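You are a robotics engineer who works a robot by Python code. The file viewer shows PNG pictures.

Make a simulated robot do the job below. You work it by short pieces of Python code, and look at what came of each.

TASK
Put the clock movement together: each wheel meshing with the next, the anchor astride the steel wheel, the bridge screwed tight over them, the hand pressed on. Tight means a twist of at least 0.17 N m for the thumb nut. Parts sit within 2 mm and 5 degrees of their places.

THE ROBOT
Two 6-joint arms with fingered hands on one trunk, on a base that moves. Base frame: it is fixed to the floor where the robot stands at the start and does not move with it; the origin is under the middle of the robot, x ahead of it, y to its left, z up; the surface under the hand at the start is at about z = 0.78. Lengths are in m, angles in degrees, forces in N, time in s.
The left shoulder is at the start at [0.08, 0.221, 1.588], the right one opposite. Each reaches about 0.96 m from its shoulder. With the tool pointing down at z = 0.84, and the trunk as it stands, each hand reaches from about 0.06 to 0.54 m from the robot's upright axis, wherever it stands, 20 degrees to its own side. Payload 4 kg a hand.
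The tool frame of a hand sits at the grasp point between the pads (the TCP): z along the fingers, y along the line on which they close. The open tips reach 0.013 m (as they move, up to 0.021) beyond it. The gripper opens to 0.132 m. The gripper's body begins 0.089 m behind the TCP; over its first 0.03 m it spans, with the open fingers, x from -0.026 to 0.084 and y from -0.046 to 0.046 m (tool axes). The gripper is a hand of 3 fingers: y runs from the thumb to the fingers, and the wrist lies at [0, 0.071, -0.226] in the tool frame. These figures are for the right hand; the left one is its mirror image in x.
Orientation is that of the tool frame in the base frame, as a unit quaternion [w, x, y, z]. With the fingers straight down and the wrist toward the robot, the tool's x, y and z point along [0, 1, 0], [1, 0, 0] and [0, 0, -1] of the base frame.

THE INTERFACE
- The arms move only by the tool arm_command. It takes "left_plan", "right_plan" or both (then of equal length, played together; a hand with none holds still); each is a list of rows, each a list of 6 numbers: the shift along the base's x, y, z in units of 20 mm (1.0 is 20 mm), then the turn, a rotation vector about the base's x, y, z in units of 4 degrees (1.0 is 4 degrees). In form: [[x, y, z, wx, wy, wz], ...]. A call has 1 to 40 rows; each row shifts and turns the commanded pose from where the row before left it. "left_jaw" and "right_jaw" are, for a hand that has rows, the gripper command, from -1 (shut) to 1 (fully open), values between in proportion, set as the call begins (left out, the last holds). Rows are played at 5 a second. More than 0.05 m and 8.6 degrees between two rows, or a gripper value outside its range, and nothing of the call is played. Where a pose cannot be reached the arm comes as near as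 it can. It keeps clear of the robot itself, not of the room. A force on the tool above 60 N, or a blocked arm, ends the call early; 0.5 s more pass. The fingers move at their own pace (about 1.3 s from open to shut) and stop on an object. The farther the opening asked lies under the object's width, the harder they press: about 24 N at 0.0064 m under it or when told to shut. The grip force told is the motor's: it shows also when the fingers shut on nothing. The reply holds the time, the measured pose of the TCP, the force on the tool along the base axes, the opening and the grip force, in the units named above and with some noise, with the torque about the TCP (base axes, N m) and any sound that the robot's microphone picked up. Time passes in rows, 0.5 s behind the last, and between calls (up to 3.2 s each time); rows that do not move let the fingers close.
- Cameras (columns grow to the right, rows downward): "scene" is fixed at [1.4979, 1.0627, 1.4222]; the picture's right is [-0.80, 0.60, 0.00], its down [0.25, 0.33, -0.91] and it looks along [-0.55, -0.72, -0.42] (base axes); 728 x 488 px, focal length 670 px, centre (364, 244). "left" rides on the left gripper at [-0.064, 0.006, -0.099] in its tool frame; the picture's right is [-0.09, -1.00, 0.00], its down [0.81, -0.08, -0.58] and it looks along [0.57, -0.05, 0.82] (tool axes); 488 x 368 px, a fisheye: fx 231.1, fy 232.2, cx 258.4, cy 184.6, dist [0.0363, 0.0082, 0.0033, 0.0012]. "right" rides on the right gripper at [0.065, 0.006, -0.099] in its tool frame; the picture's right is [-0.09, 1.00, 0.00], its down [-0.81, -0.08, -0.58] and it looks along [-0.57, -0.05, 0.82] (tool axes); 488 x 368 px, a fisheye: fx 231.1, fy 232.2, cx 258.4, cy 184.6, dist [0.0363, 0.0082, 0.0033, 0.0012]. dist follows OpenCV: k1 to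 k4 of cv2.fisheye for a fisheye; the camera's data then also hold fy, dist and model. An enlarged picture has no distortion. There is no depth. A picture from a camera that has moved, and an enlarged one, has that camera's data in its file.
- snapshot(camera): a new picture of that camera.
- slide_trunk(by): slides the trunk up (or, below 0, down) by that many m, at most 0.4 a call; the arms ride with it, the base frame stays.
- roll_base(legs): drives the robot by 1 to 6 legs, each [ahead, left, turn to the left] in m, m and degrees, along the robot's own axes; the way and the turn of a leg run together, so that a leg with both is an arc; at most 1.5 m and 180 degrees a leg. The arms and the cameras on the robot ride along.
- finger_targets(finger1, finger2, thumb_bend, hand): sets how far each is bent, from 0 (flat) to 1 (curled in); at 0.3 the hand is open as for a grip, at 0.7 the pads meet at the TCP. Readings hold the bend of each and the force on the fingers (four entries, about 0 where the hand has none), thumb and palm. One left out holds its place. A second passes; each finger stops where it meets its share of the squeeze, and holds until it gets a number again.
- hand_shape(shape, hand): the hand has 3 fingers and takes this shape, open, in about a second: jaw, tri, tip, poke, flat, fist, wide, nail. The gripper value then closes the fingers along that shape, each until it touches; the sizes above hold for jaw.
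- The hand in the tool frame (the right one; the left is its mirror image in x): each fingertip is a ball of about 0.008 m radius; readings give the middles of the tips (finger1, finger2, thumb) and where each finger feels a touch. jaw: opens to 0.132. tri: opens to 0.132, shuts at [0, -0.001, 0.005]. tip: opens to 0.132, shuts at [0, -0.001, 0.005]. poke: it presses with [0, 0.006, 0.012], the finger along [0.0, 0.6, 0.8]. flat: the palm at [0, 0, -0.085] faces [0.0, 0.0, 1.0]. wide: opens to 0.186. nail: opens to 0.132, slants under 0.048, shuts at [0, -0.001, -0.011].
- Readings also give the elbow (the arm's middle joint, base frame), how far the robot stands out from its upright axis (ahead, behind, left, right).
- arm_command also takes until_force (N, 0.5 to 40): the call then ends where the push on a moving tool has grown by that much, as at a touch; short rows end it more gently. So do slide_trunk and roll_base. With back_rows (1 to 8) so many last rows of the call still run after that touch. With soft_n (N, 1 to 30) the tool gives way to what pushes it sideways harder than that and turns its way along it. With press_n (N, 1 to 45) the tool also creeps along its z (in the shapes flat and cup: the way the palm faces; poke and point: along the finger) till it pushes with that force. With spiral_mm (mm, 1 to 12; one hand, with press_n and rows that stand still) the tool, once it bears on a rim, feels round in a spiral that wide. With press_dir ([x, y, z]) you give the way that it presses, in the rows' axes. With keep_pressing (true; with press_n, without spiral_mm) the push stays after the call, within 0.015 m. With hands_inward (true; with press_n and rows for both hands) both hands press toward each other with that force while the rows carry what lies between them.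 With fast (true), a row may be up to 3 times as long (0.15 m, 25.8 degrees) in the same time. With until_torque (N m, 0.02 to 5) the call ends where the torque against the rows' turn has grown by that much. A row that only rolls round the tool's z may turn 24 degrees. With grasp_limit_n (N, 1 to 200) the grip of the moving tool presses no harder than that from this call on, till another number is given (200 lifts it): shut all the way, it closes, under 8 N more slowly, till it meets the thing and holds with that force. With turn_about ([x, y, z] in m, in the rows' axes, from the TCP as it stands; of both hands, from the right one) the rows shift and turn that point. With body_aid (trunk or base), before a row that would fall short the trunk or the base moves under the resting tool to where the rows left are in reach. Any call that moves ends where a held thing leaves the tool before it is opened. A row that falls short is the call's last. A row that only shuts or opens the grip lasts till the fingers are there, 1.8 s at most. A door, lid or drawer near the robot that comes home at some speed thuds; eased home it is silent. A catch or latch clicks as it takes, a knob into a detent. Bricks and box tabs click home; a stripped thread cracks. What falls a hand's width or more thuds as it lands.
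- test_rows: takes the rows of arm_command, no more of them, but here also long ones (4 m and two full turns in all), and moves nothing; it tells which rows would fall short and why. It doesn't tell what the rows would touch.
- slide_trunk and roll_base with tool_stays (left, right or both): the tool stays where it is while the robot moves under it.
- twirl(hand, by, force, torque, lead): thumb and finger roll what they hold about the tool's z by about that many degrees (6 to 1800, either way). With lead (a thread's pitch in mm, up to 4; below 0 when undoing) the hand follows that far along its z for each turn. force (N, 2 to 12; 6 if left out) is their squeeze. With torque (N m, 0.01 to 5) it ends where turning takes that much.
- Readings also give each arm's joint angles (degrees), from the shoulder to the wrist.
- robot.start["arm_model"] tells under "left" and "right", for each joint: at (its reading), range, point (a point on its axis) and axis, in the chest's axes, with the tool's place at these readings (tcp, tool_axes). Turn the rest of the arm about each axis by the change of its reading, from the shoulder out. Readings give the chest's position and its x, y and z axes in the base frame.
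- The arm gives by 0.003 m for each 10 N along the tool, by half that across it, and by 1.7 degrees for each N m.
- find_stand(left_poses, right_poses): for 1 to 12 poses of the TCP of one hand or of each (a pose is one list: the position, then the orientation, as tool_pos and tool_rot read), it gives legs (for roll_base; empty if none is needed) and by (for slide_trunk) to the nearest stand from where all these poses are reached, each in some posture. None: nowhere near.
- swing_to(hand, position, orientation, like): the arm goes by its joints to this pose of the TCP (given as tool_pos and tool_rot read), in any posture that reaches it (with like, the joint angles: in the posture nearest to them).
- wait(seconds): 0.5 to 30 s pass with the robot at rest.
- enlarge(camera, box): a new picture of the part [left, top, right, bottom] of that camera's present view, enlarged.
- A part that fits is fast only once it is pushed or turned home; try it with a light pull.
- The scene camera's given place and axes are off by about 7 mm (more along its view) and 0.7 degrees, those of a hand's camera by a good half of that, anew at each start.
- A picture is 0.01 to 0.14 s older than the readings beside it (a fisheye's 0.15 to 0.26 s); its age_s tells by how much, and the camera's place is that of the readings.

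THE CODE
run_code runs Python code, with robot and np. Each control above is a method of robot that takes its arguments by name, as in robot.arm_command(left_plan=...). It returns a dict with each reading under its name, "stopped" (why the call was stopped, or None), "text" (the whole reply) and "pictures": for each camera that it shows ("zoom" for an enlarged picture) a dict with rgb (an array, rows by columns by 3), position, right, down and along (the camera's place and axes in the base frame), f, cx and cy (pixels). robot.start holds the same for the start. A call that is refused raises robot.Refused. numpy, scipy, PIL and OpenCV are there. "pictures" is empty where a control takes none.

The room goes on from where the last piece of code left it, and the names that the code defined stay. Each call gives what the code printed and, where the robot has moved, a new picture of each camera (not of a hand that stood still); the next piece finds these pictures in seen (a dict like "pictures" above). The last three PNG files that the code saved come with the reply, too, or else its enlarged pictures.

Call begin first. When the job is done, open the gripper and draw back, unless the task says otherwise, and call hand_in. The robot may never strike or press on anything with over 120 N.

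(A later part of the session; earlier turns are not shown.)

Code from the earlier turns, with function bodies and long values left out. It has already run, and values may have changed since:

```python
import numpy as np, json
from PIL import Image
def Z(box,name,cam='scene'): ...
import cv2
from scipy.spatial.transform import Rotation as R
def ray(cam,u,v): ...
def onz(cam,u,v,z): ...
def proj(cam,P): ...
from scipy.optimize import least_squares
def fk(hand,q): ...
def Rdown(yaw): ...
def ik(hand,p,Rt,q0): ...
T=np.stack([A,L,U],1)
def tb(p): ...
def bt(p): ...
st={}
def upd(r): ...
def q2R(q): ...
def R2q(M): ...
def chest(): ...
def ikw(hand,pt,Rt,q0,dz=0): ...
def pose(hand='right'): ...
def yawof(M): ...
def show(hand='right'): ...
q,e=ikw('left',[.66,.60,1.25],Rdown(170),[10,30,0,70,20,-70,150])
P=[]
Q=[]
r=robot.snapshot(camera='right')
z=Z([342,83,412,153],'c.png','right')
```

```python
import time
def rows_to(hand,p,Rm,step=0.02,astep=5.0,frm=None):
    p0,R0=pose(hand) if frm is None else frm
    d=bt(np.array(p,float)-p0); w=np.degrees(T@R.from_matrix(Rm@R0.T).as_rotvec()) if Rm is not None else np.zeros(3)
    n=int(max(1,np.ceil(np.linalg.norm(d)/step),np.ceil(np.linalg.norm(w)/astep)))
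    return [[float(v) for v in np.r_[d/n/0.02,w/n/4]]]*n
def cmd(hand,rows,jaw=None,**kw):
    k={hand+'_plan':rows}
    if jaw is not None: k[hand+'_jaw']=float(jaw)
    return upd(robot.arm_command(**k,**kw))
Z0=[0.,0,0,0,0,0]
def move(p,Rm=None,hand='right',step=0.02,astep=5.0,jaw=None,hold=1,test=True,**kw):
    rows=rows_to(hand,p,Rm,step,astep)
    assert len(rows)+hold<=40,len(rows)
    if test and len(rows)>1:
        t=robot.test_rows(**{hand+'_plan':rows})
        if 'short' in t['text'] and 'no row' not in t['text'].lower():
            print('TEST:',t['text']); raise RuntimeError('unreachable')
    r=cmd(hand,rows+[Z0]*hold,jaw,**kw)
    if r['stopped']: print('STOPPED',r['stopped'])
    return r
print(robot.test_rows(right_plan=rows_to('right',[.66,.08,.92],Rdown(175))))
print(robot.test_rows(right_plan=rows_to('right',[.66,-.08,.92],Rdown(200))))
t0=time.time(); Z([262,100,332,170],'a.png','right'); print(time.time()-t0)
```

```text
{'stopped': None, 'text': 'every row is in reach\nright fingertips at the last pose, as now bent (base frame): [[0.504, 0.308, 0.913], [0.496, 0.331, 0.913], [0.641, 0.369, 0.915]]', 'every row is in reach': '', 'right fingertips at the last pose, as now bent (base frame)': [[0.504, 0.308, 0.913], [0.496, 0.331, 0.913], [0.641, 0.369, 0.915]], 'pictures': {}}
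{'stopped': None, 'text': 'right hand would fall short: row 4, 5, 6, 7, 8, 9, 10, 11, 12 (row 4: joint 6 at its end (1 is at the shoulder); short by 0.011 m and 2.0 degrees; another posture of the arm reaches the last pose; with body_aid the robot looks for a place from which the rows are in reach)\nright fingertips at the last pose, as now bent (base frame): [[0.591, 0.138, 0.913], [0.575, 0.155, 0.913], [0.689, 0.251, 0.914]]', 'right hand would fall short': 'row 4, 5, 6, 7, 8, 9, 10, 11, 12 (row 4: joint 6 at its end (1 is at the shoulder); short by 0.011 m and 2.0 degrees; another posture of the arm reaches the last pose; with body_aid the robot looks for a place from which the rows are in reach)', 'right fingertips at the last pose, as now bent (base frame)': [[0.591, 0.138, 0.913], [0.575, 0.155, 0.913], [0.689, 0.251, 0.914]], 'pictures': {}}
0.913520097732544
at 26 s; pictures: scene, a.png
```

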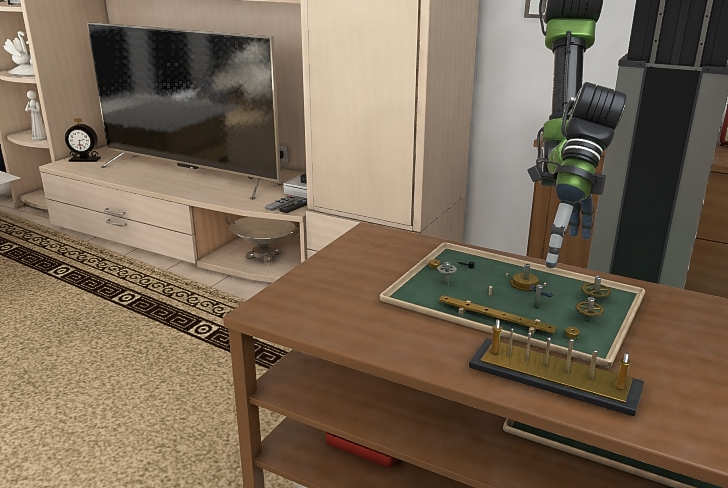

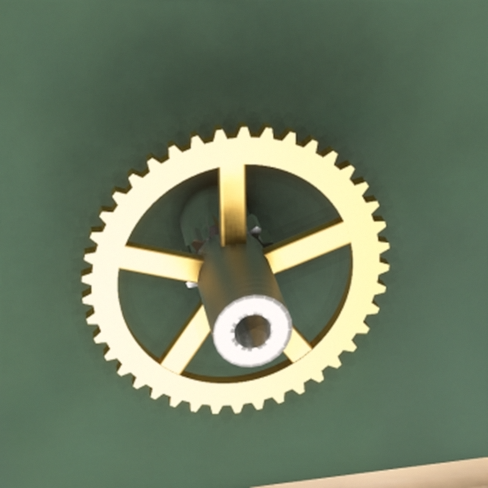

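```python
def move(p,Rm=None,hand='right',step=0.02,astep=5.0,jaw=None,hold=1,test=True,**kw):
    rows=rows_to(hand,p,Rm,step,astep)
    assert len(rows)+hold<=40,len(rows)
    if test and len(rows)>1:
        t=robot.test_rows(**{hand+'_plan':rows})
        if 'every row is in reach' not in t['text']:
            print('TEST:',t['text']); raise RuntimeError('unreachable')
    r=cmd(hand,rows+[Z0]*hold,jaw,**kw)
    if r['stopped']: print('STOPPED',r['stopped'])
    return r
def camT(c):
    d=dict(c)
    for k in('position','right','down','along'): d[k]=tb(c[k])
    return d
def snap(cam='right'):
    return camT(robot.snapshot(camera=cam)['pictures'][cam])
def zoom(cam,box):
    return camT(robot.enlarge(camera=cam,box=[int(round(b)) for b in box])['pictures']['zoom'])
def zoomat(cam,P,half=35,base=None):
    base=base or snap(cam)
    u,v=proj(base,P); H,W=base['rgb'].shape[:2]
    hx=half*(728/488 if cam=='scene' else 1)
    if not(0<u<W and 0<v<H): return None
    u=min(max(u,hx),W-hx); v=min(max(v,half),H-half)
    return zoom(cam,[u-hx,v-half,u+hx,v+half])
def projN(cam,P):
    q=P-cam['position']; x,y,z=q@cam['right'],q@cam['down'],q@cam['along']
    if cam.get('model')=='fisheye':
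        r=np.hypot(x,y)+1e-12; t=np.arctan2(r,z); k=cam['dist']
        td=t*(1+k[0]*t**2+k[1]*t**4+k[2]*t**6+k[3]*t**8)
        return cam['cx']+cam['f']*td*x/r,cam['cy']+cam['fy']*td*y/r
    return cam['cx']+cam['f']*x/z,cam['cy']+cam.get('fy',cam['f'])*y/z
def ortho(cam,P,half=0.012,n=240):
    # a up, l left
    g=np.linspace(half,-half,n); ll,aa=np.meshgrid(g,g)
    Q=np.stack([P[0]+aa,P[1]+ll,np.full_like(aa,P[2])],-1)
    u,v=projN(cam,Q)
    return cv2.remap(cam['rgb'],u.astype(np.float32),v.astype(np.float32),cv2.INTER_CUBIC)
def save(im,name): Image.fromarray(im).save(name)
def tile(ims,cols):
    h=max(i.shape[0] for i in ims); w=max(i.shape[1] for i in ims); rows=(len(ims)+cols-1)//cols
    o=np.zeros((h*rows,w*cols,3),np.uint8)
    for k,i in enumerate(ims): o[k//cols*h:k//cols*h+i.shape[0],k%cols*w:k%cols*w+i.shape[1]]=i
    return o
def tri(rays):
    Am=np.zeros((3,3));b=np.zeros(3)
    for o,d in rays:
        M=np.eye(3)-np.outer(d,d); Am+=M; b+=M@o
    P=np.linalg.solve(Am,b)
    return P,[float(np.linalg.norm((P-o)-d*((P-o)@d))) for o,d in rays]
V0=snap(); 
move([.66,.06,.92],Rdown(170),hold=2); show()
V1=snap()
save(cv2.resize(V0['rgb'],None,fx=2,fy=2,interpolation=cv2.INTER_CUBIC),'a.png')
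save(cv2.resize(V1['rgb'],None,fx=2,fy=2,interpolation=cv2.INTER_CUBIC),'b.png')
```

```text
right t 27.9 pos [0.6598 0.0587 0.9189] yaw 170.02 z [-0.0009  0.0018 -1.    ] F [-0.4 -0.2 -0.1] M [ 0.01 -0.02  0.01] gap 0.1319 grip 0.0 stop None
at 28 s; pictures: scene, right, a.png, b.png
```

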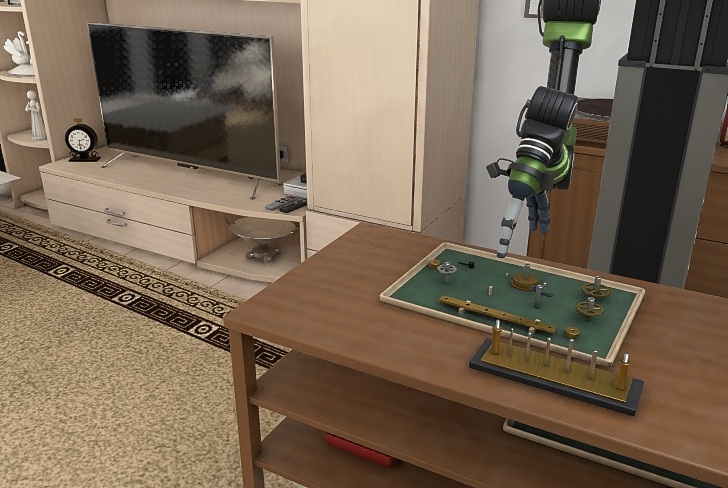

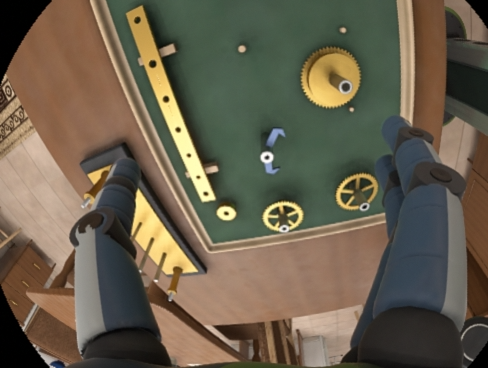

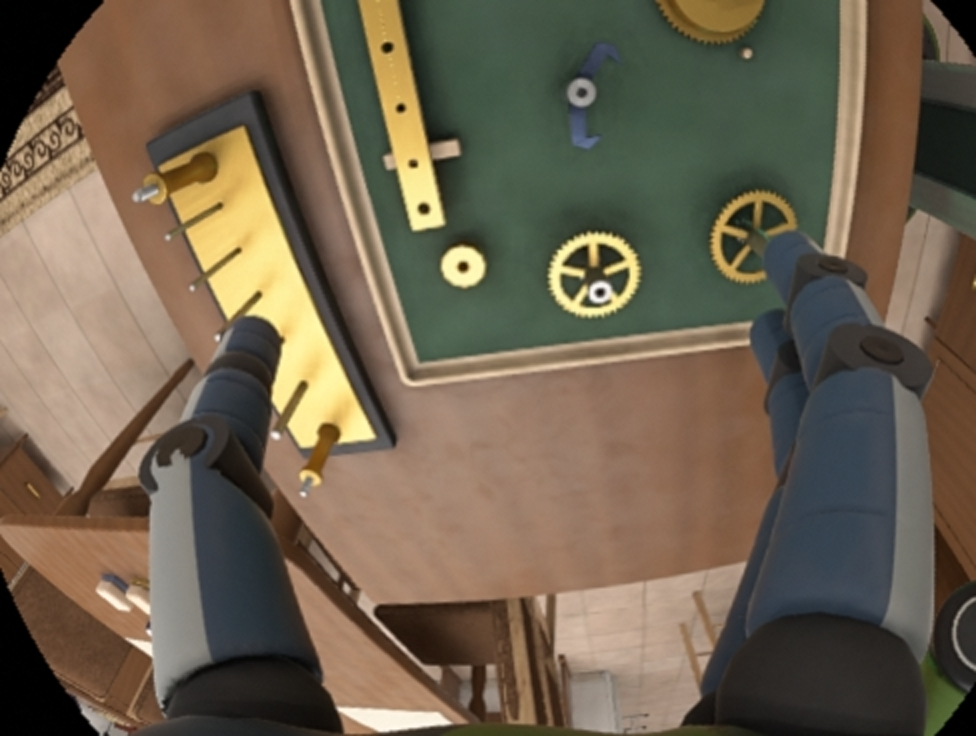

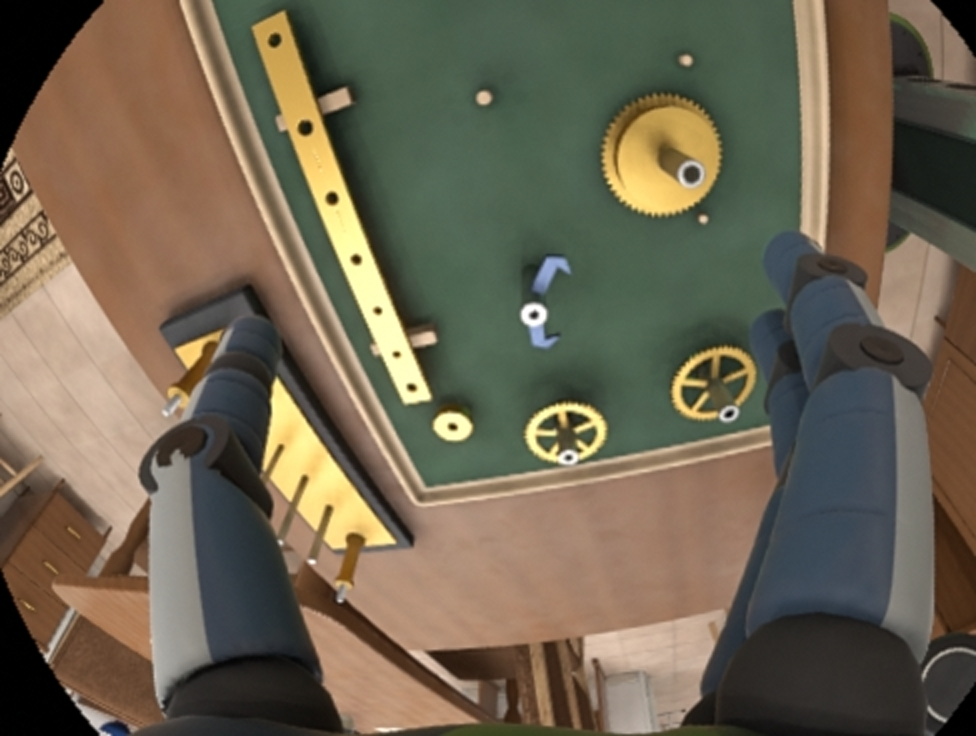

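```python
F={}
for n,(a,b) in dict(b3=((387,47),(356,259)),b4=((400,107),(377,310)),b5=((413,163),(396,353)),b6=((424,208),(411,387)),nut1=((463,267),(452,426)),anchor=((581,92),(533,314)),third=((599,292),(568,457))).items():
    P,e=tri([ray(V0,a[0]/2-.25,a[1]/2-.25),ray(V1,b[0]/2-.25,b[1]/2-.25)]); F[n]=P; print(n,P,e)
zb_=np.mean([F[k][2] for k in('b3','b4','b5','b6')]); zt=np.mean([F['anchor'][2],F['third'][2]])
for n,(u,v,z) in dict(b0=(274,40,zb_),b1=(305,127,zb_),b2=(332,198,zb_),barrel=(690,173,zt),center=(728,412,zt)).items():
    F[n]=onz(V1,u/2-.25,v/2-.25,z); print(n,F[n])
OBS=[]
def collect(names,cam='right',half=30):
    base=snap(cam); out={}
    for n in names:
        z=zoomat(cam,F[n],half,base)
        if z is not None: out[n]=z
    v=dict(base=base,z=out,pose=pose(cam) if cam!='scene' else None,cam=cam); OBS.append(v); return v
names=['b0','b1','b2','b3','b4','b5','b6','nut1','anchor','third','center','barrel']
v=collect(names)
save(tile([ortho(v['z'][n],F[n],.008,200) for n in v['z']],4),'a.png')
```

```text
b3 [0.7443 0.0551 0.8016] [0.0008526984496094444, 0.0008526984496093395]
b4 [0.7455 0.0857 0.8016] [0.0007792034315722468, 0.0007792034315724467]
b5 [0.7469 0.1152 0.7998] [0.000579253513065623, 0.0005792535130655629]
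b6 [0.7475 0.1398 0.8003] [0.0004290915569338109, 0.0004290915569335679]
nut1 [0.7359 0.1788 0.7963] [0.000394738082744087, 0.0003947380827438952]
anchor [0.6618 0.0947 0.8328] [0.0003981536569112983, 0.00039815365691119655]
third [0.6651 0.1915 0.83  ] [0.000350868105581484, 0.00035086810558119006]
b0 [ 0.7404 -0.0595  0.8008]
b1 [ 0.7416 -0.0152  0.8008]
b2 [0.7426 0.0219 0.8008]
barrel [0.5828 0.0477 0.8314]
center [0.5696 0.1829 0.8314]
at 28 s; pictures: a.png
```

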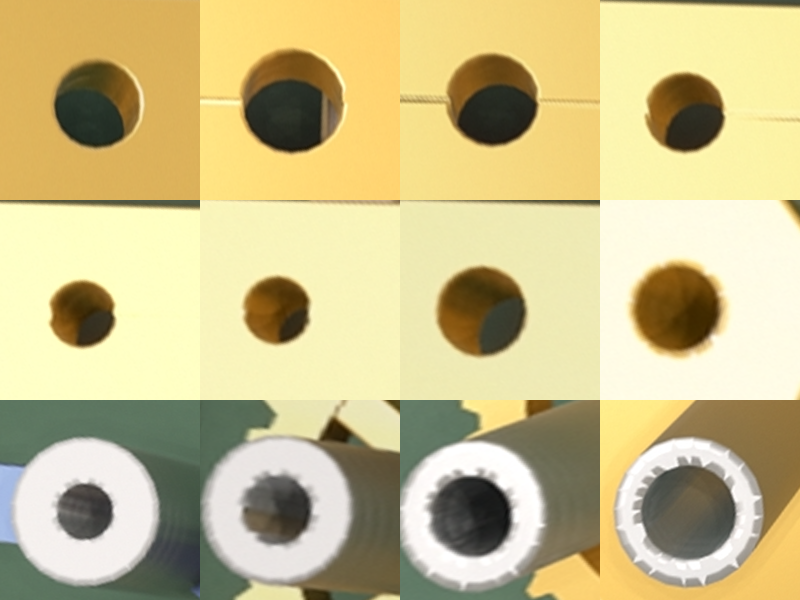

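```python
def tilt(Rm,axis,deg): return R.from_rotvec(np.array(axis,float)*np.radians(deg)).as_matrix()@Rm
views=[([.70,.12,.90],Rdown(170)),([.72,.10,.90],Rdown(135)),([.70,.08,.91],Rdown(110)),([.68,.02,.90],Rdown(150)),([.73,.06,.88],Rdown(165)),([.66,.16,.89],Rdown(185))]
for p,M in views:
    try:
        move(p,M,hold=3); show(); collect(names)
    except RuntimeError as e: print(e)
save(tile([o['base']['rgb'] for o in OBS[1:]],3),'a.png')
```

```text
right t 29.3 pos [0.7001 0.1212 0.9002] yaw 170.02 z [-0.0018 -0.0009 -1.    ] F [-0.7  1.4  1. ] M [-0.02 -0.02 -0.02] gap 0.1319 grip 0.1 stop None
right t 31.6 pos [0.7207 0.0997 0.9018] yaw 135.02 z [ 0.005  -0.0052 -1.    ] F [0.8 0.6 0.4] M [-0.01  0.01  0.  ] gap 0.1319 grip 0.1 stop None
right t 33.9 pos [0.7005 0.0796 0.9087] yaw 110.11 z [-0.0019  0.0041 -1.    ] F [-0.8  0.5  0.5] M [-0.01  0.   -0.03] gap 0.1319 grip 0.1 stop None
right t 36.2 pos [0.6794 0.0202 0.9   ] yaw 150.05 z [ 0.0038  0.0012 -1.    ] F [ 0.2 -0.6  0.5] M [-0.03  0.01 -0.03] gap 0.1319 grip 0.0 stop None
right t 37.7 pos [0.733  0.0615 0.8805] yaw 164.88 z [-0.001  -0.0027 -1.    ] F [ 0.6  0.2 -0.3] M [ 0.02 -0.03 -0.03] gap 0.1319 grip 0.0 stop None
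right t 39.8 pos [0.6583 0.1592 0.8894] yaw -175.12 z [-0.0079  0.0042 -1.    ] F [-0.1 -1.9  0.4] M [0. 0. 0.] gap 0.1319 grip 0.0 stop None
at 40 s; pictures: scene, right, a.png
```

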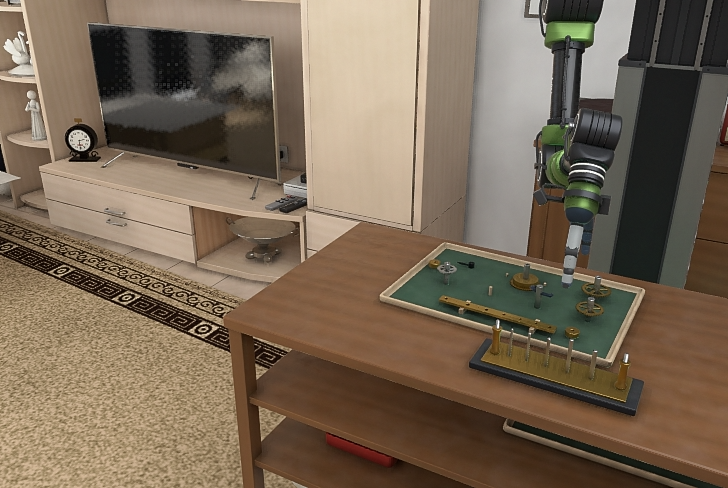

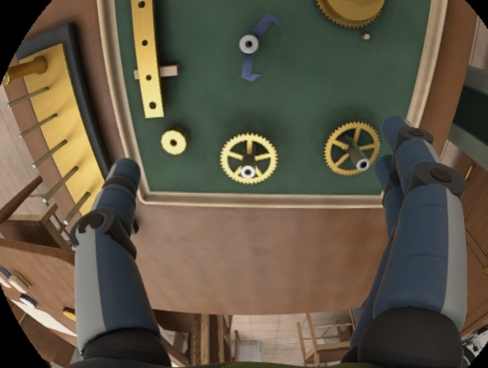

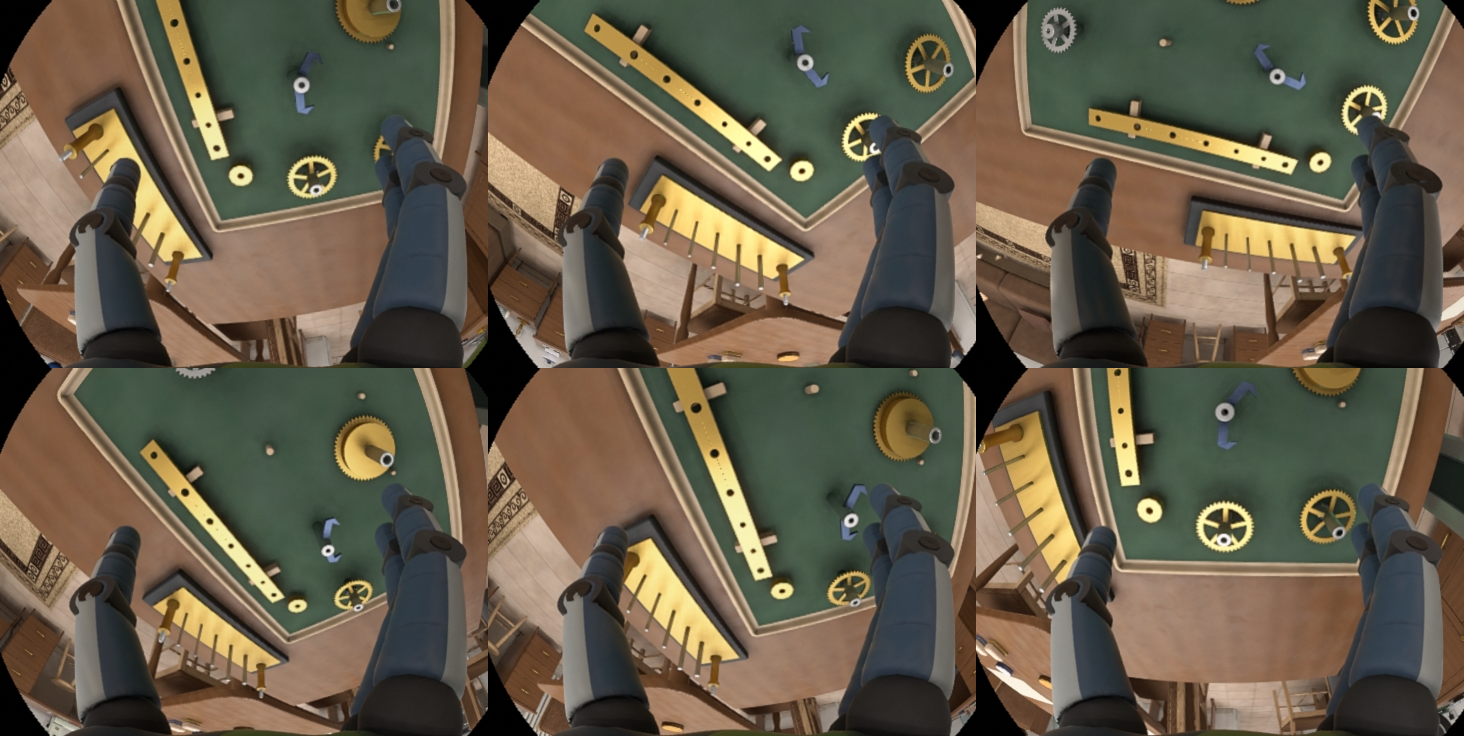

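```python
from scipy import ndimage as ndi
def fitcirc(cam,P,r0,sign=1,search=0.003,dr=0.0004,res=0.00005,ch=None,angs=None,ret_im=False):
    # sign=+1: brighter outside. returns centre on plane z=P[2], radius, rms, inlier share
    half=r0+search+dr+0.0008; n=int(2*half/res)+1
    im=ortho(cam,P,half,n); res=2*half/(n-1)
    g=im.astype(np.float32); g=g.mean(2) if ch is None else g@np.array(ch,np.float32)
    g=ndi.gaussian_filter(g,1.2); gy,gx=np.gradient(g)
    th=np.radians(np.arange(0,360,4.0) if angs is None else np.array(angs)); c,s=np.cos(th),np.sin(th)
    k=np.arange(-search,search+1e-9,0.00015)/res; cx,cy=np.meshgrid(k+(n-1)/2,k+(n-1)/2)
    best=(-1e9,)
    for r in np.arange(r0-dr,r0+dr+1e-9,0.00013)/res:
        X=cx[...,None]+r*c; Y=cy[...,None]+r*s
        Xi=np.round(X).astype(int);Yi=np.round(Y).astype(int)
        d=gx[Yi,Xi]*c+gy[Yi,Xi]*s
        d=d*sign if sign else abs(d)
        sc=(np.sign(d)*np.sqrt(abs(d))).mean(-1); i=np.unravel_index(sc.argmax(),sc.shape)
        if sc[i]>best[0]: best=(sc[i],cx[i],cy[i],r)
    sc,x,y,r=best
    for it in range(2):
        rr=r+np.arange(-6,6.01,.25)
        X=x+rr[None]*c[:,None];Y=y+rr[None]*s[:,None]
        d=ndi.map_coordinates(gx,[Y,X],order=1)*c[:,None]+ndi.map_coordinates(gy,[Y,X],order=1)*s[:,None]
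        d=d*sign if sign else abs(d)
        j=d.argmax(1); w=np.clip(d.max(1),0,None); w=np.sqrt(np.minimum(w/np.median(w+1e-6),1))
        px=x+rr[j]*c;py=y+rr[j]*s
        so=least_squares(lambda p:w*(np.hypot(px-p[0],py-p[1])-p[2]),[x,y,r],loss='soft_l1',f_scale=.7)
        x,y,r=so.x
    e=np.hypot(px-x,py-y)-r
    C=np.array([P[0]+half-y*res,P[1]+half-x*res,P[2]])
    out=dict(C=C,r=r*res,med=float(np.median(abs(e))*res),score=float(sc))
    if ret_im:
        im=im.copy()
        for a,b in zip(x+r*c,y+r*s): cv2.circle(im,(int(round(a)),int(round(b))),1,(255,0,0),-1)
        out['im']=cv2.resize(im,(140,140),interpolation=cv2.INTER_AREA)
    return out
RAD=dict(b0=.0036,b1=.0041,b2=.0036,b3=.0031,b4=.0026,b5=.0026,b6=.0036,nut1=.0034,anchor=.0022,third=.0027,center=.0032,barrel=.0037)
ims=[];MEAS=[]
for vi,o in enumerate(OBS):
    for n in names:
        if n not in o['z']: ims.append(np.zeros((140,140,3),np.uint8)); continue
        f=fitcirc(o['z'][n],F[n],RAD[n],1,search=.004,ret_im=True); ims.append(f['im'])
        MEAS.append((vi,n,f))
save(tile(ims,12),'a.png')
for vi,n,f in MEAS: print(vi,n,((f['C']-F[n])*1000)[:2].round(2),'r %.2f med %.3f sc %.1f'%(f['r']*1e3,f['med']*1e3,f['score']))
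```

```text
0 b0 [-0.37  0.2 ] r 3.46 med 0.023 sc 4.0
0 b1 [-0.09  0.61] r 4.12 med 0.049 sc 4.0
0 b2 [0.01 0.64] r 3.70 med 0.025 sc 4.1
0 b3 [-1.02  1.21] r 3.19 med 0.023 sc 4.2
0 b4 [-1.14  1.43] r 2.67 med 0.019 sc 4.3
0 b5 [-0.84  1.86] r 2.69 med 0.016 sc 4.3
0 b6 [-0.94  1.49] r 3.58 med 0.015 sc 4.1
0 nut1 [-0.64  1.89] r 3.45 med 0.035 sc 3.5
0 anchor [-0.94  1.21] r 2.26 med 0.013 sc 4.5
0 third [-0.81  1.88] r 2.80 med 0.036 sc 3.6
0 center [-1.34  2.31] r 3.27 med 0.035 sc 4.1
0 barrel [-1.02  0.92] r 3.80 med 0.012 sc 4.1
1 b2 [0.04 0.46] r 3.60 med 0.045 sc 3.9
1 b3 [-0.78  1.49] r 3.12 med 0.056 sc 4.0
1 b4 [-0.93  2.04] r 2.72 med 0.023 sc 4.4
1 b5 [-0.86  2.1 ] r 2.74 med 0.025 sc 4.3
1 b6 [-0.83  2.04] r 3.62 med 0.014 sc 4.7
1 nut1 [-0.95  2.13] r 3.45 med 0.024 sc 3.4
1 anchor [-1.11  1.68] r 2.28 med 0.013 sc 4.3
1 third [-1.56  2.41] r 2.83 med 0.025 sc 3.9
1 center [-3.84  2.07] r 2.88 med 0.129 sc 0.3
1 barrel [-2.01  0.61] r 3.80 med 0.015 sc 3.8
2 b0 [-4.17  1.41] r 3.14 med 0.163 sc 0.5
2 b1 [-4.48  0.86] r 3.73 med 0.147 sc 0.8
2 b2 [-4.56  0.85] r 3.52 med 0.064 sc 1.1
2 b3 [-2.87 -3.64] r 2.73 med 0.146 sc 0.5
2 b4 [-4.03  2.66] r 2.24 med 0.138 sc 0.6
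2 b5 [-3.96  2.37] r 2.81 med 0.153 sc 0.8
2 b6 [-4.22  2.19] r 3.25 med 0.198 sc 0.6
2 nut1 [-4.33  2.09] r 3.22 med 0.146 sc 0.8
2 anchor [-2.98  2.74] r 2.40 med 0.111 sc 1.1
2 third [1.88 1.55] r 2.13 med 0.160 sc 2.1
2 center [1.69 0.37] r 2.86 med 0.147 sc 0.9
3 b0 [-3.92  3.9 ] r 3.43 med 0.140 sc 0.3
3 b1 [-0.99 -0.3 ] r 3.96 med 0.089 sc 0.4
3 b2 [-4. -1.] r 3.23 med 0.144 sc 0.4
3 b3 [3.16 2.39] r 2.66 med 0.143 sc 0.7
3 b4 [ 2.44 -0.85] r 2.21 med 0.123 sc 0.8
3 b5 [ 2.61 -3.47] r 2.07 med 0.144 sc 1.4
3 b6 [3.75 1.73] r 3.13 med 0.140 sc 0.7
3 nut1 [ 2.76 -3.91] r 3.02 med 0.125 sc 0.7
3 anchor [-1.41  3.92] r 1.75 med 0.112 sc 0.8
3 third [-3.32 -3.94] r 2.26 med 0.121 sc 0.4
3 center [-2.57  1.34] r 3.02 med 0.171 sc 0.9
4 b0 [-1.51  1.71] r 3.49 med 0.025 sc 4.1
4 b1 [-1.29  2.34] r 4.22 med 0.036 sc 4.1
4 b2 [-1.3   2.53] r 3.73 med 0.025 sc 4.3
4 b3 [-2.43  3.17] r 3.21 med 0.025 sc 4.5
4 b4 [-2.66  3.73] r 2.70 med 0.025 sc 4.3
4 b5 [-2.35  4.65] r 2.62 med 0.060 sc 1.7
4 b6 [-2.49  4.57] r 3.58 med 0.033 sc 2.1
4 nut1 [-2.4   4.38] r 2.84 med 0.120 sc 1.2
4 anchor [-3.18  3.09] r 2.27 med 0.014 sc 4.5
4 third [-3.31  4.36] r 2.22 med 0.142 sc 1.5
4 center [-3.68  3.17] r 2.94 med 0.093 sc 0.3
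4 barrel [-3.46  2.22] r 3.81 med 0.013 sc 3.8
5 b1 [0.94 0.1 ] r 4.05 med 0.031 sc 4.0
5 b2 [1.06 0.35] r 3.71 med 0.024 sc 4.4
5 b3 [0.2  1.01] r 3.21 med 0.018 sc 4.7
5 b4 [0.01 1.42] r 2.71 med 0.014 sc 4.5
5 b5 [-0.19  2.15] r 2.73 med 0.015 sc 4.7
5 b6 [-0.14  1.87] r 3.63 med 0.019 sc 4.3
5 nut1 [-0.46  2.93] r 3.54 med 0.051 sc 3.4
5 anchor [-0.11  0.8 ] r 2.27 med 0.015 sc 4.1
5 third [-1.38  2.79] r 2.80 med 0.054 sc 3.2
5 center [3.9  0.82] r 3.45 med 0.115 sc 0.5
5 barrel [-0.67  0.14] r 3.75 med 0.027 sc 2.6
6 b3 [ 1.78 -0.07] r 3.11 med 0.047 sc 3.8
6 b4 [1.62 0.42] r 2.67 med 0.044 sc 4.0
6 b5 [1.96 0.21] r 2.74 med 0.024 sc 4.3
6 b6 [1.88 0.2 ] r 3.63 med 0.015 sc 4.5
6 nut1 [ 2.05 -0.01] r 3.44 med 0.017 sc 3.7
6 anchor [1.49 0.06] r 2.27 med 0.011 sc 4.9
6 third [1.4  0.19] r 2.82 med 0.015 sc 4.2
6 center [0.27 0.99] r 3.29 med 0.013 sc 4.5
at 40 s; pictures: a.png
```

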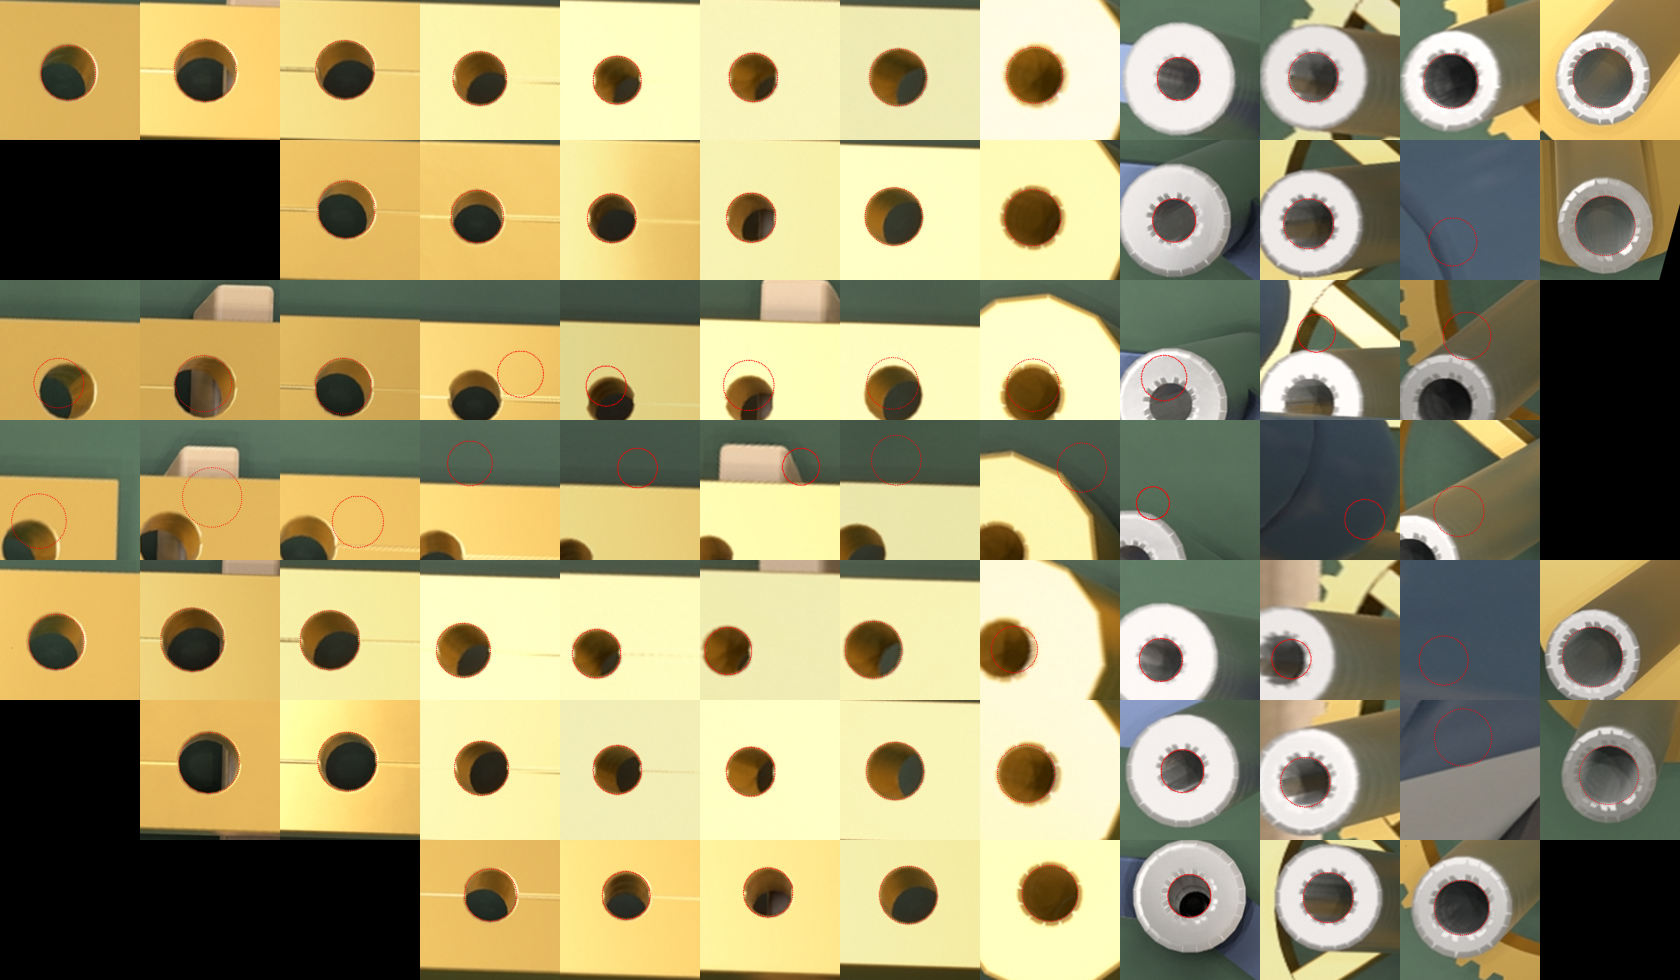

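```python
CAL={'right':np.zeros(6),'left':np.zeros(6),'scene':np.zeros(6)}
def corr(c,x):
    d=dict(c); Rc=np.stack([c['right'],c['down'],c['along']],1)
    u,_,vt=np.linalg.svd(Rc); Rc=u@vt
    d['position']=c['position']+Rc@x[:3]; R2=Rc@R.from_rotvec(x[3:6]).as_matrix()
    d['right'],d['down'],d['along']=R2.T
    return d
def measure_all(cal,search,thr=2.4):
    M=[]
    for vi,o in enumerate(OBS):
        if o['cam']!='right': continue
        for n in o['z']:
            if n not in RAD: continue
            c=corr(o['z'][n],cal); f=fitcirc(c,F[n],RAD[n],1,search=search)
            if f['score']>thr and f['med']<7e-5: M.append((vi,n,proj(c,f['C']),f['r']))
    return M
def BA(M,x0,verbose=True):
    ns=sorted(set(m[1] for m in M))
    def f(x):
        out=[]
        for vi,n,uv,r in M:
            c=corr(OBS[vi]['z'][n],x[:6]); P=x[6+3*ns.index(n):9+3*ns.index(n)]
            o,d=ray(c,*uv); q=P-o; e=q-d*(q@d); out.append(e*1000)
        return np.r_[np.concatenate(out),x[:3]/0.004*.1,x[3:6]/0.007*.1]
    s=least_squares(f,np.r_[x0,np.concatenate([F[n] for n in ns])],x_scale=.001,loss='soft_l1',f_scale=.3)
    e=s.fun[:-6].reshape(-1,3)
    cov=np.linalg.inv(s.jac.T@s.jac)*np.mean(e**2)*1.5
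    if verbose:
        print('cal mm',s.x[:3]*1e3,'deg',np.degrees(s.x[3:6]),'sd',np.sqrt(np.diag(cov))[:3]*1e3,'rms',np.sqrt((e**2).sum(1).mean()))
        for vi in sorted(set(m[0] for m in M)):
            k=[i for i,m in enumerate(M) if m[0]==vi]; print(' view',vi,len(k),'mean',e[k].mean(0).round(2),'sd',e[k].std(0).round(2))
    return s.x[:6],{n:s.x[6+3*i:9+3*i] for i,n in enumerate(ns)}
M=[(vi,n,proj(OBS[vi]['z'][n],f['C']),f['r']) for vi,n,f in MEAS if f['score']>2.4]
x,Fn=BA(M,np.zeros(6)); F.update(Fn)
M=measure_all(x,.003); x,Fn=BA(M,x); F.update(Fn); CAL['right']=x
for n in Fn: print(n,F[n])
```

```text
cal mm [-3.4328  8.5244  2.7073] deg [ 0.0674 -0.5437 -0.1939] sd [ 1.8018  9.4018 12.8927] rms 0.5136305777574282
 view 0 12 mean [-0.04 -0.28  0.01] sd [0.29 0.3  0.12]
 view 1 9 mean [ 0.75 -0.17 -0.01] sd [0.09 0.14 0.25]
 view 4 7 mean [-0.03  0.06 -0.02] sd [0.17 0.03 0.08]
 view 5 10 mean [-0.24  0.18  0.07] sd [0.15 0.06 0.1 ]
 view 6 8 mean [-0.17  0.16 -0.12] sd [0.24 0.14 0.08]
cal mm [-3.143   9.1249  3.7429] deg [ 0.1632 -0.5388 -0.2867] sd [ 1.5875  9.2456 12.7292] rms 0.49624795873889316
 view 0 12 mean [-0.03 -0.31  0.01] sd [0.31 0.32 0.13]
 view 1 9 mean [ 0.7  -0.16 -0.02] sd [0.14 0.13 0.25]
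 view 4 11 mean [-0.02  0.04 -0.01] sd [0.17 0.07 0.07]
 view 5 10 mean [-0.23  0.17  0.07] sd [0.13 0.06 0.09]
 view 6 8 mean [-0.17  0.17 -0.13] sd [0.29 0.14 0.1 ]
anchor [0.6684 0.1043 0.8317]
b0 [ 0.7521 -0.0546  0.7956]
b1 [ 0.7509 -0.0083  0.8008]
b2 [0.7516 0.0293 0.8014]
b3 [0.7525 0.0636 0.8017]
b4 [0.7537 0.0952 0.8012]
b5 [0.7547 0.1248 0.8008]
b6 [0.7556 0.1498 0.8005]
barrel [0.5879 0.0559 0.8302]
center [0.5752 0.1932 0.8318]
nut1 [0.7433 0.1883 0.7978]
third [0.6715 0.2019 0.8303]
at 40 s; pictures: none, as the robot has not moved
```

```python
M=measure_all(x,.007); x,Fn=BA(M,x); F.update(Fn); CAL['right']=x
def BAfree(M,x0,sp=0.0005,sr=0.002):
    ns=sorted(set(m[1] for m in M)); vs=sorted(set(m[0] for m in M)); N=6+3*len(ns)
    def f(x):
        out=[]
        for vi,n,uv,r in M:
            k=vs.index(vi)
            c=corr(OBS[vi]['z'][n],x[:6]); P=x[6+3*ns.index(n):9+3*ns.index(n)]
            o,d=ray(c,*uv); dv=x[N+6*k:N+6*k+6]; Rv=R.from_rotvec(dv[3:]).as_matrix(); p0=OBS[vi]['pose'][0]
            o=p0+Rv@(o-p0)+dv[:3]; d=Rv@d
            q=P-o; e=q-d*(q@d); out.append(e/0.00004)
        dv=x[N:].reshape(-1,6)
        return np.r_[np.concatenate(out),x[:3]/0.004,x[3:6]/0.007,(dv[:,:3]/sp).ravel(),(dv[:,3:]/sr).ravel()]
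    s=least_squares(f,np.r_[x0,np.concatenate([F[n] for n in ns]),np.zeros(6*len(vs))],x_scale=.001,loss='soft_l1',f_scale=2)
    e=s.fun[:3*len(M)].reshape(-1,3)*.04
    cov=np.linalg.inv(s.jac.T@s.jac)
    print('cal mm',s.x[:3]*1e3,'deg',np.degrees(s.x[3:6]),'sd',np.sqrt(np.diag(cov))[:3]*1e3,'rms',np.sqrt((e**2).sum(1).mean()))
    for k,vi in enumerate(vs):
        dv=s.x[N+6*k:N+6*k+6]; print(' view',vi,(dv[:3]*1e3).round(2),np.degrees(dv[3:]).round(2),'read z',OBS[vi]['pose'][1][:,2])
    return s.x[:6],{n:s.x[6+3*i:9+3*i] for i,n in enumerate(ns)}
x2,Fn=BAfree(M,x)
for n in Fn: print(n,Fn[n])
```

```text
cal mm [  5.3738  49.7788 -51.8713] deg [ 0.3958 -0.8021 -0.6106] sd [ 1.3532 14.4861 20.8928] rms 0.7778728103977041
 view 0 12 mean [0.28 0.03 0.11] sd [0.16 0.08 0.1 ]
 view 1 9 mean [ 0.19 -0.82 -0.31] sd [0.3  0.37 0.25]
 view 2 10 mean [0.14 0.36 0.15] sd [0.16 0.2  0.15]
 view 3 9 mean [-0.1  -0.05  0.04] sd [0.33 0.31 0.15]
 view 4 11 mean [-0.08 -0.31 -0.2 ] sd [0.19 0.14 0.07]
 view 5 10 mean [-1.29  0.27  0.1 ] sd [0.22 0.14 0.36]
 view 6 8 mean [ 0.01  0.29 -0.14] sd [0.5  0.29 0.13]
cal mm [1.6704 7.8238 4.2917] deg [ 0.0013  0.0373 -0.0981] sd [0.5875 3.0835 4.2828] rms 0.026593339419641832
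 view 0 [ 0.47 -0.43  0.39] [ 0.1  -0.07  0.06] read z [-0.0009  0.0018 -1.    ]
 view 1 [ 0.16 -0.72 -0.34] [-0.02 -0.07  0.05] read z [-0.0018 -0.0009 -1.    ]
 view 2 [0.12 0.87 0.15] [0.09 0.01 0.11] read z [ 0.005  -0.0052 -1.    ]
 view 3 [ 0.18 -0.4   0.1 ] [-0.03 -0.09 -0.03] read z [-0.0019  0.0041 -1.    ]
 view 4 [-0.18 -0.24 -0.42] [-0.1   0.15 -0.17] read z [ 0.0038  0.0012 -1.    ]
 view 5 [-1.51  0.55  0.25] [-0.07  0.13 -0.06] read z [-0.001  -0.0027 -1.    ]
 view 6 [ 0.14  0.51 -0.15] [ 0.02 -0.05  0.02] read z [-0.0079  0.0042 -1.    ]
anchor [0.662  0.1041 0.8352]
b0 [ 0.7405 -0.0496  0.8049]
b1 [ 0.742  -0.0055  0.8045]
b2 [0.7431 0.0313 0.8045]
b3 [0.7441 0.065  0.8043]
b4 [0.7451 0.0958 0.8041]
b5 [0.7459 0.1246 0.8041]
b6 [0.7466 0.1489 0.8041]
barrel [0.5839 0.0565 0.8351]
center [0.5701 0.1914 0.8351]
nut1 [0.7344 0.1861 0.8023]
third [0.6647 0.1985 0.835 ]
at 40 s; pictures: none, as the robot has not moved
```

```python
F.update(Fn); CAL['right']=x2
move([.70,.12,.92],Rdown(175),hold=2)
ims=[]
for sh in('tip','tri','nail','jaw'):
    r=upd(robot.hand_shape(shape=sh,hand='right')); print(sh,r['right_fingertips'],r['right_finger_gap'])
    for j in(-0.5,-0.8,-1):
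        r=cmd('right',[Z0]*2,jaw=j); print('  ',j,r['right_fingertips'],r['right_finger_gap'],r['right_bend'],r['right_grasp_force'])
        if j==-0.8:
            ims.append(snap()['rgb']); ims.append(zoomat('scene',pose()[0]+[0,0,.02],45)['rgb'][:368,120:608])
save(tile(ims,4),'a.png')
```

```text
tip [[0.0119, 0.0735, 0.0052], [-0.0117, 0.0744, 0.0055], [0.0001, -0.0757, 0.0041]] 0.1319
   -0.5 [[0.0112, 0.0249, 0.0048], [-0.0124, 0.0238, 0.0049], [0.0003, -0.026, 0.0042]] 0.0338 [0.6, 0.6, 0.6] 0.0
   -0.8 [[0.012, 0.0148, 0.0046], [-0.0116, 0.0141, 0.0054], [-0.0008, -0.0149, 0.0036]] 0.0129 [0.66, 0.66, 0.66] 0.2
   -1 [[0.0122, 0.0024, 0.0029], [-0.0122, 0.0027, 0.0024], [-0.0003, -0.001, 0.0002]] 0.0 [0.73, 0.73, 0.73] 24.4
tri [[0.0119, 0.0696, 0.0074], [-0.0119, 0.0663, 0.0085], [-0.0001, -0.0682, 0.0064]] 0.1297
   -0.5 [[0.0124, 0.0229, 0.0048], [-0.0126, 0.0236, 0.0054], [0.0006, -0.0245, 0.0036]] 0.0336 [0.6, 0.6, 0.6] 0.1
   -0.8 [[0.0115, 0.0135, 0.0049], [-0.0125, 0.0127, 0.005], [-0.0009, -0.0136, 0.0025]] 0.0117 [0.67, 0.67, 0.67] 0.0
   -1 [[0.0123, 0.0019, 0.0026], [-0.0127, 0.0013, 0.004], [0.0004, -0.0013, 0.0009]] 0.0 [0.73, 0.73, 0.73] 24.6
nail [[0.0124, 0.0693, 0.0077], [-0.0121, 0.0653, 0.0079], [-0.0002, -0.0691, 0.0072]] 0.1304
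   -0.5 [[0.0127, 0.0242, -0.0113], [-0.0115, 0.024, -0.0109], [0.0002, -0.0248, -0.0123]] 0.0324 [0.65, 0.65, 0.48] 0.0
   -0.8 [[0.013, 0.0141, -0.0113], [-0.0115, 0.0144, -0.0114], [-0.0002, -0.0148, -0.0134]] 0.0131 [0.72, 0.72, 0.52] 0.1
   -1 [[0.0118, 0.0003, -0.013], [-0.012, 0.0025, -0.0137], [-0.0003, -0.0003, -0.0159]] 0.0 [0.78, 0.78, 0.62] 24.6
jaw [[0.0113, 0.0709, 0.0069], [-0.0117, 0.071, 0.0057], [-0.0002, -0.0715, 0.0053]] 0.1304
   -0.5 [[0.0115, 0.0252, 0.0055], [-0.0118, 0.025, 0.0059], [-0.0005, -0.0245, 0.0039]] 0.0334 [0.6, 0.6, 0.6] 0.1
   -0.8 [[0.0122, 0.0143, 0.0048], [-0.0116, 0.0143, 0.0049], [-0.0005, -0.015, 0.0042]] 0.0129 [0.66, 0.66, 0.66] 0.1
   -1 [[0.0121, 0.0016, 0.0038], [-0.0125, 0.0014, 0.004], [0.0001, 0.0003, 0.0007]] 0.0 [0.73, 0.72, 0.72] 24.9
at 66 s; pictures: scene, right, a.png
```

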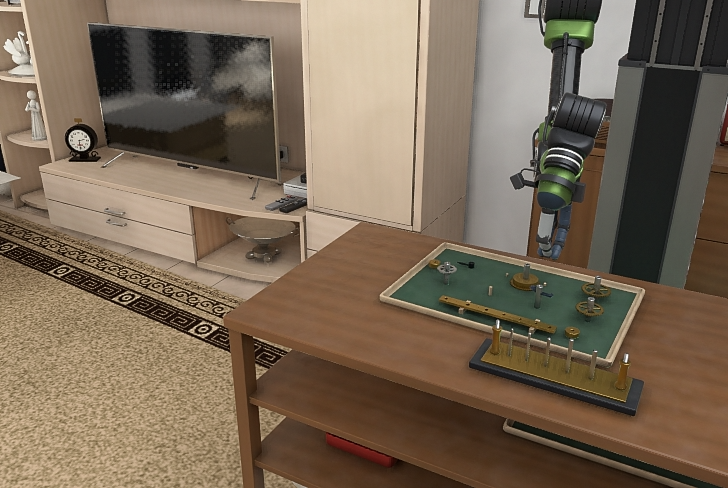

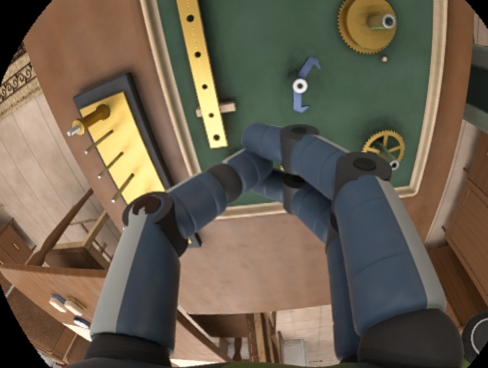

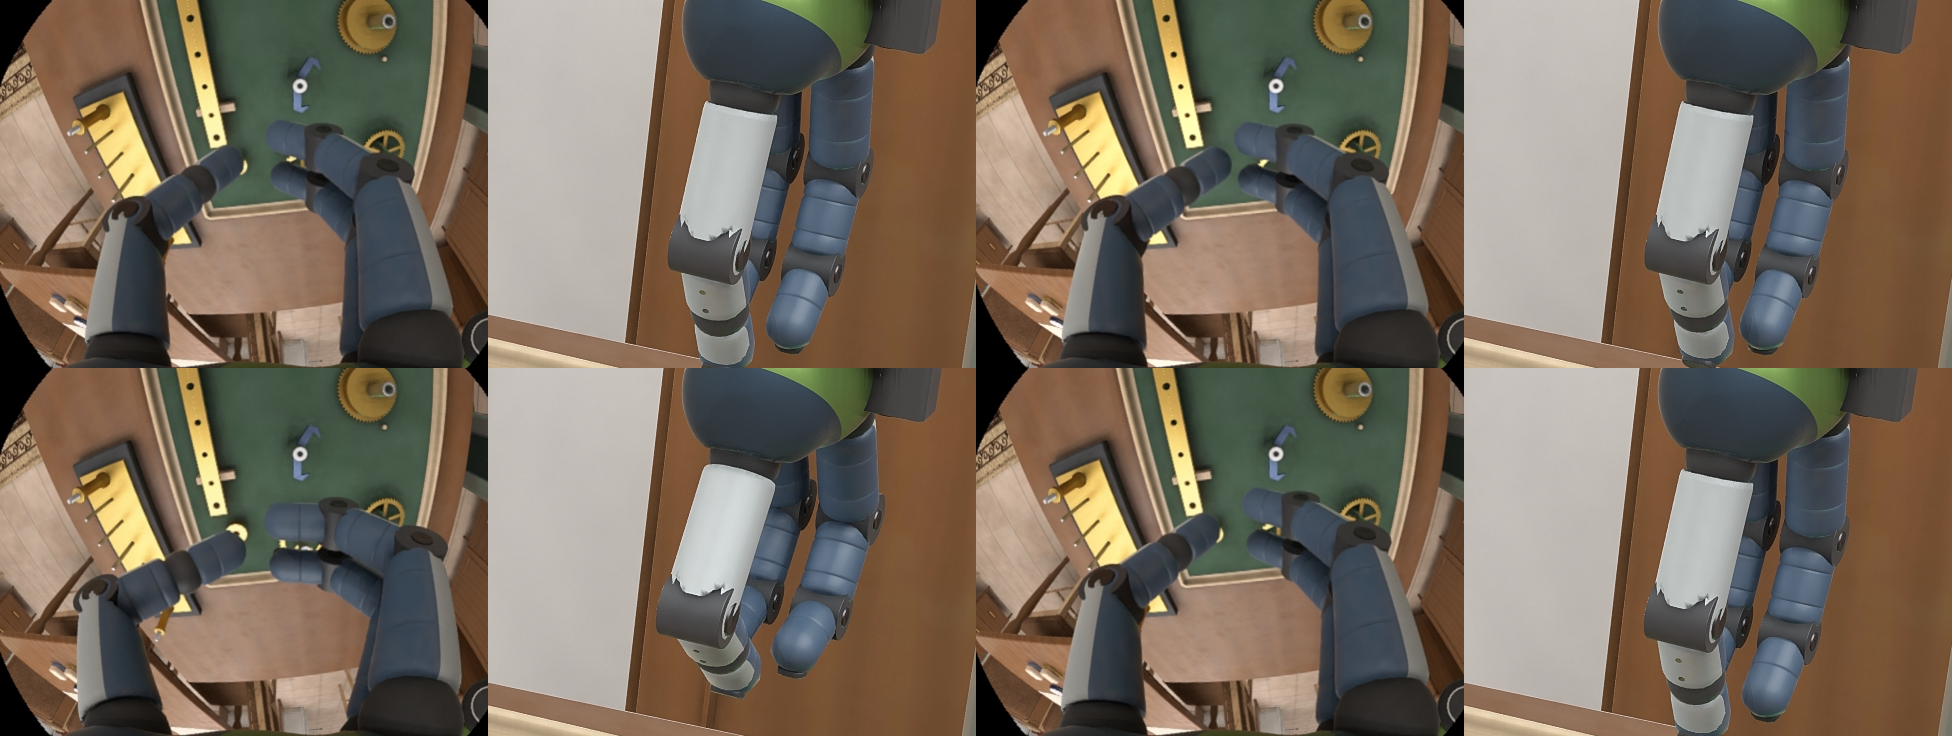

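```python
move([.80,.13,.92],Rdown(170),jaw=1,hold=3); show()
Va=corr(snap(),CAL['right'])
move([.865,.22,.92],Rdown(180),hold=3); show()
Vb=corr(snap(),CAL['right'])
save(cv2.resize(Va['rgb'],None,fx=2,fy=2,interpolation=cv2.INTER_CUBIC),'a.png')
save(cv2.resize(Vb['rgb'],None,fx=2,fy=2,interpolation=cv2.INTER_CUBIC),'b.png')
save(zoom('right',[190,10,330,150])['rgb'],'c.png')
```

```text
right t 68.3 pos [0.8011 0.1299 0.9201] yaw 169.77 z [-0.0036  0.0026 -1.    ] F [-0.5  0.1  0.1] M [-0.01  0.02 -0.02] gap 0.1321 grip 0.0 stop None
right t 70.1 pos [0.8636 0.2197 0.9215] yaw -179.96 z [ 0.005   0.0033 -1.    ] F [ 0.6 -0.6  0.4] M [-0.01  0.   -0.03] gap 0.1321 grip 0.1 stop None
at 70 s; pictures: scene, right, a.png, b.png, c.png
```

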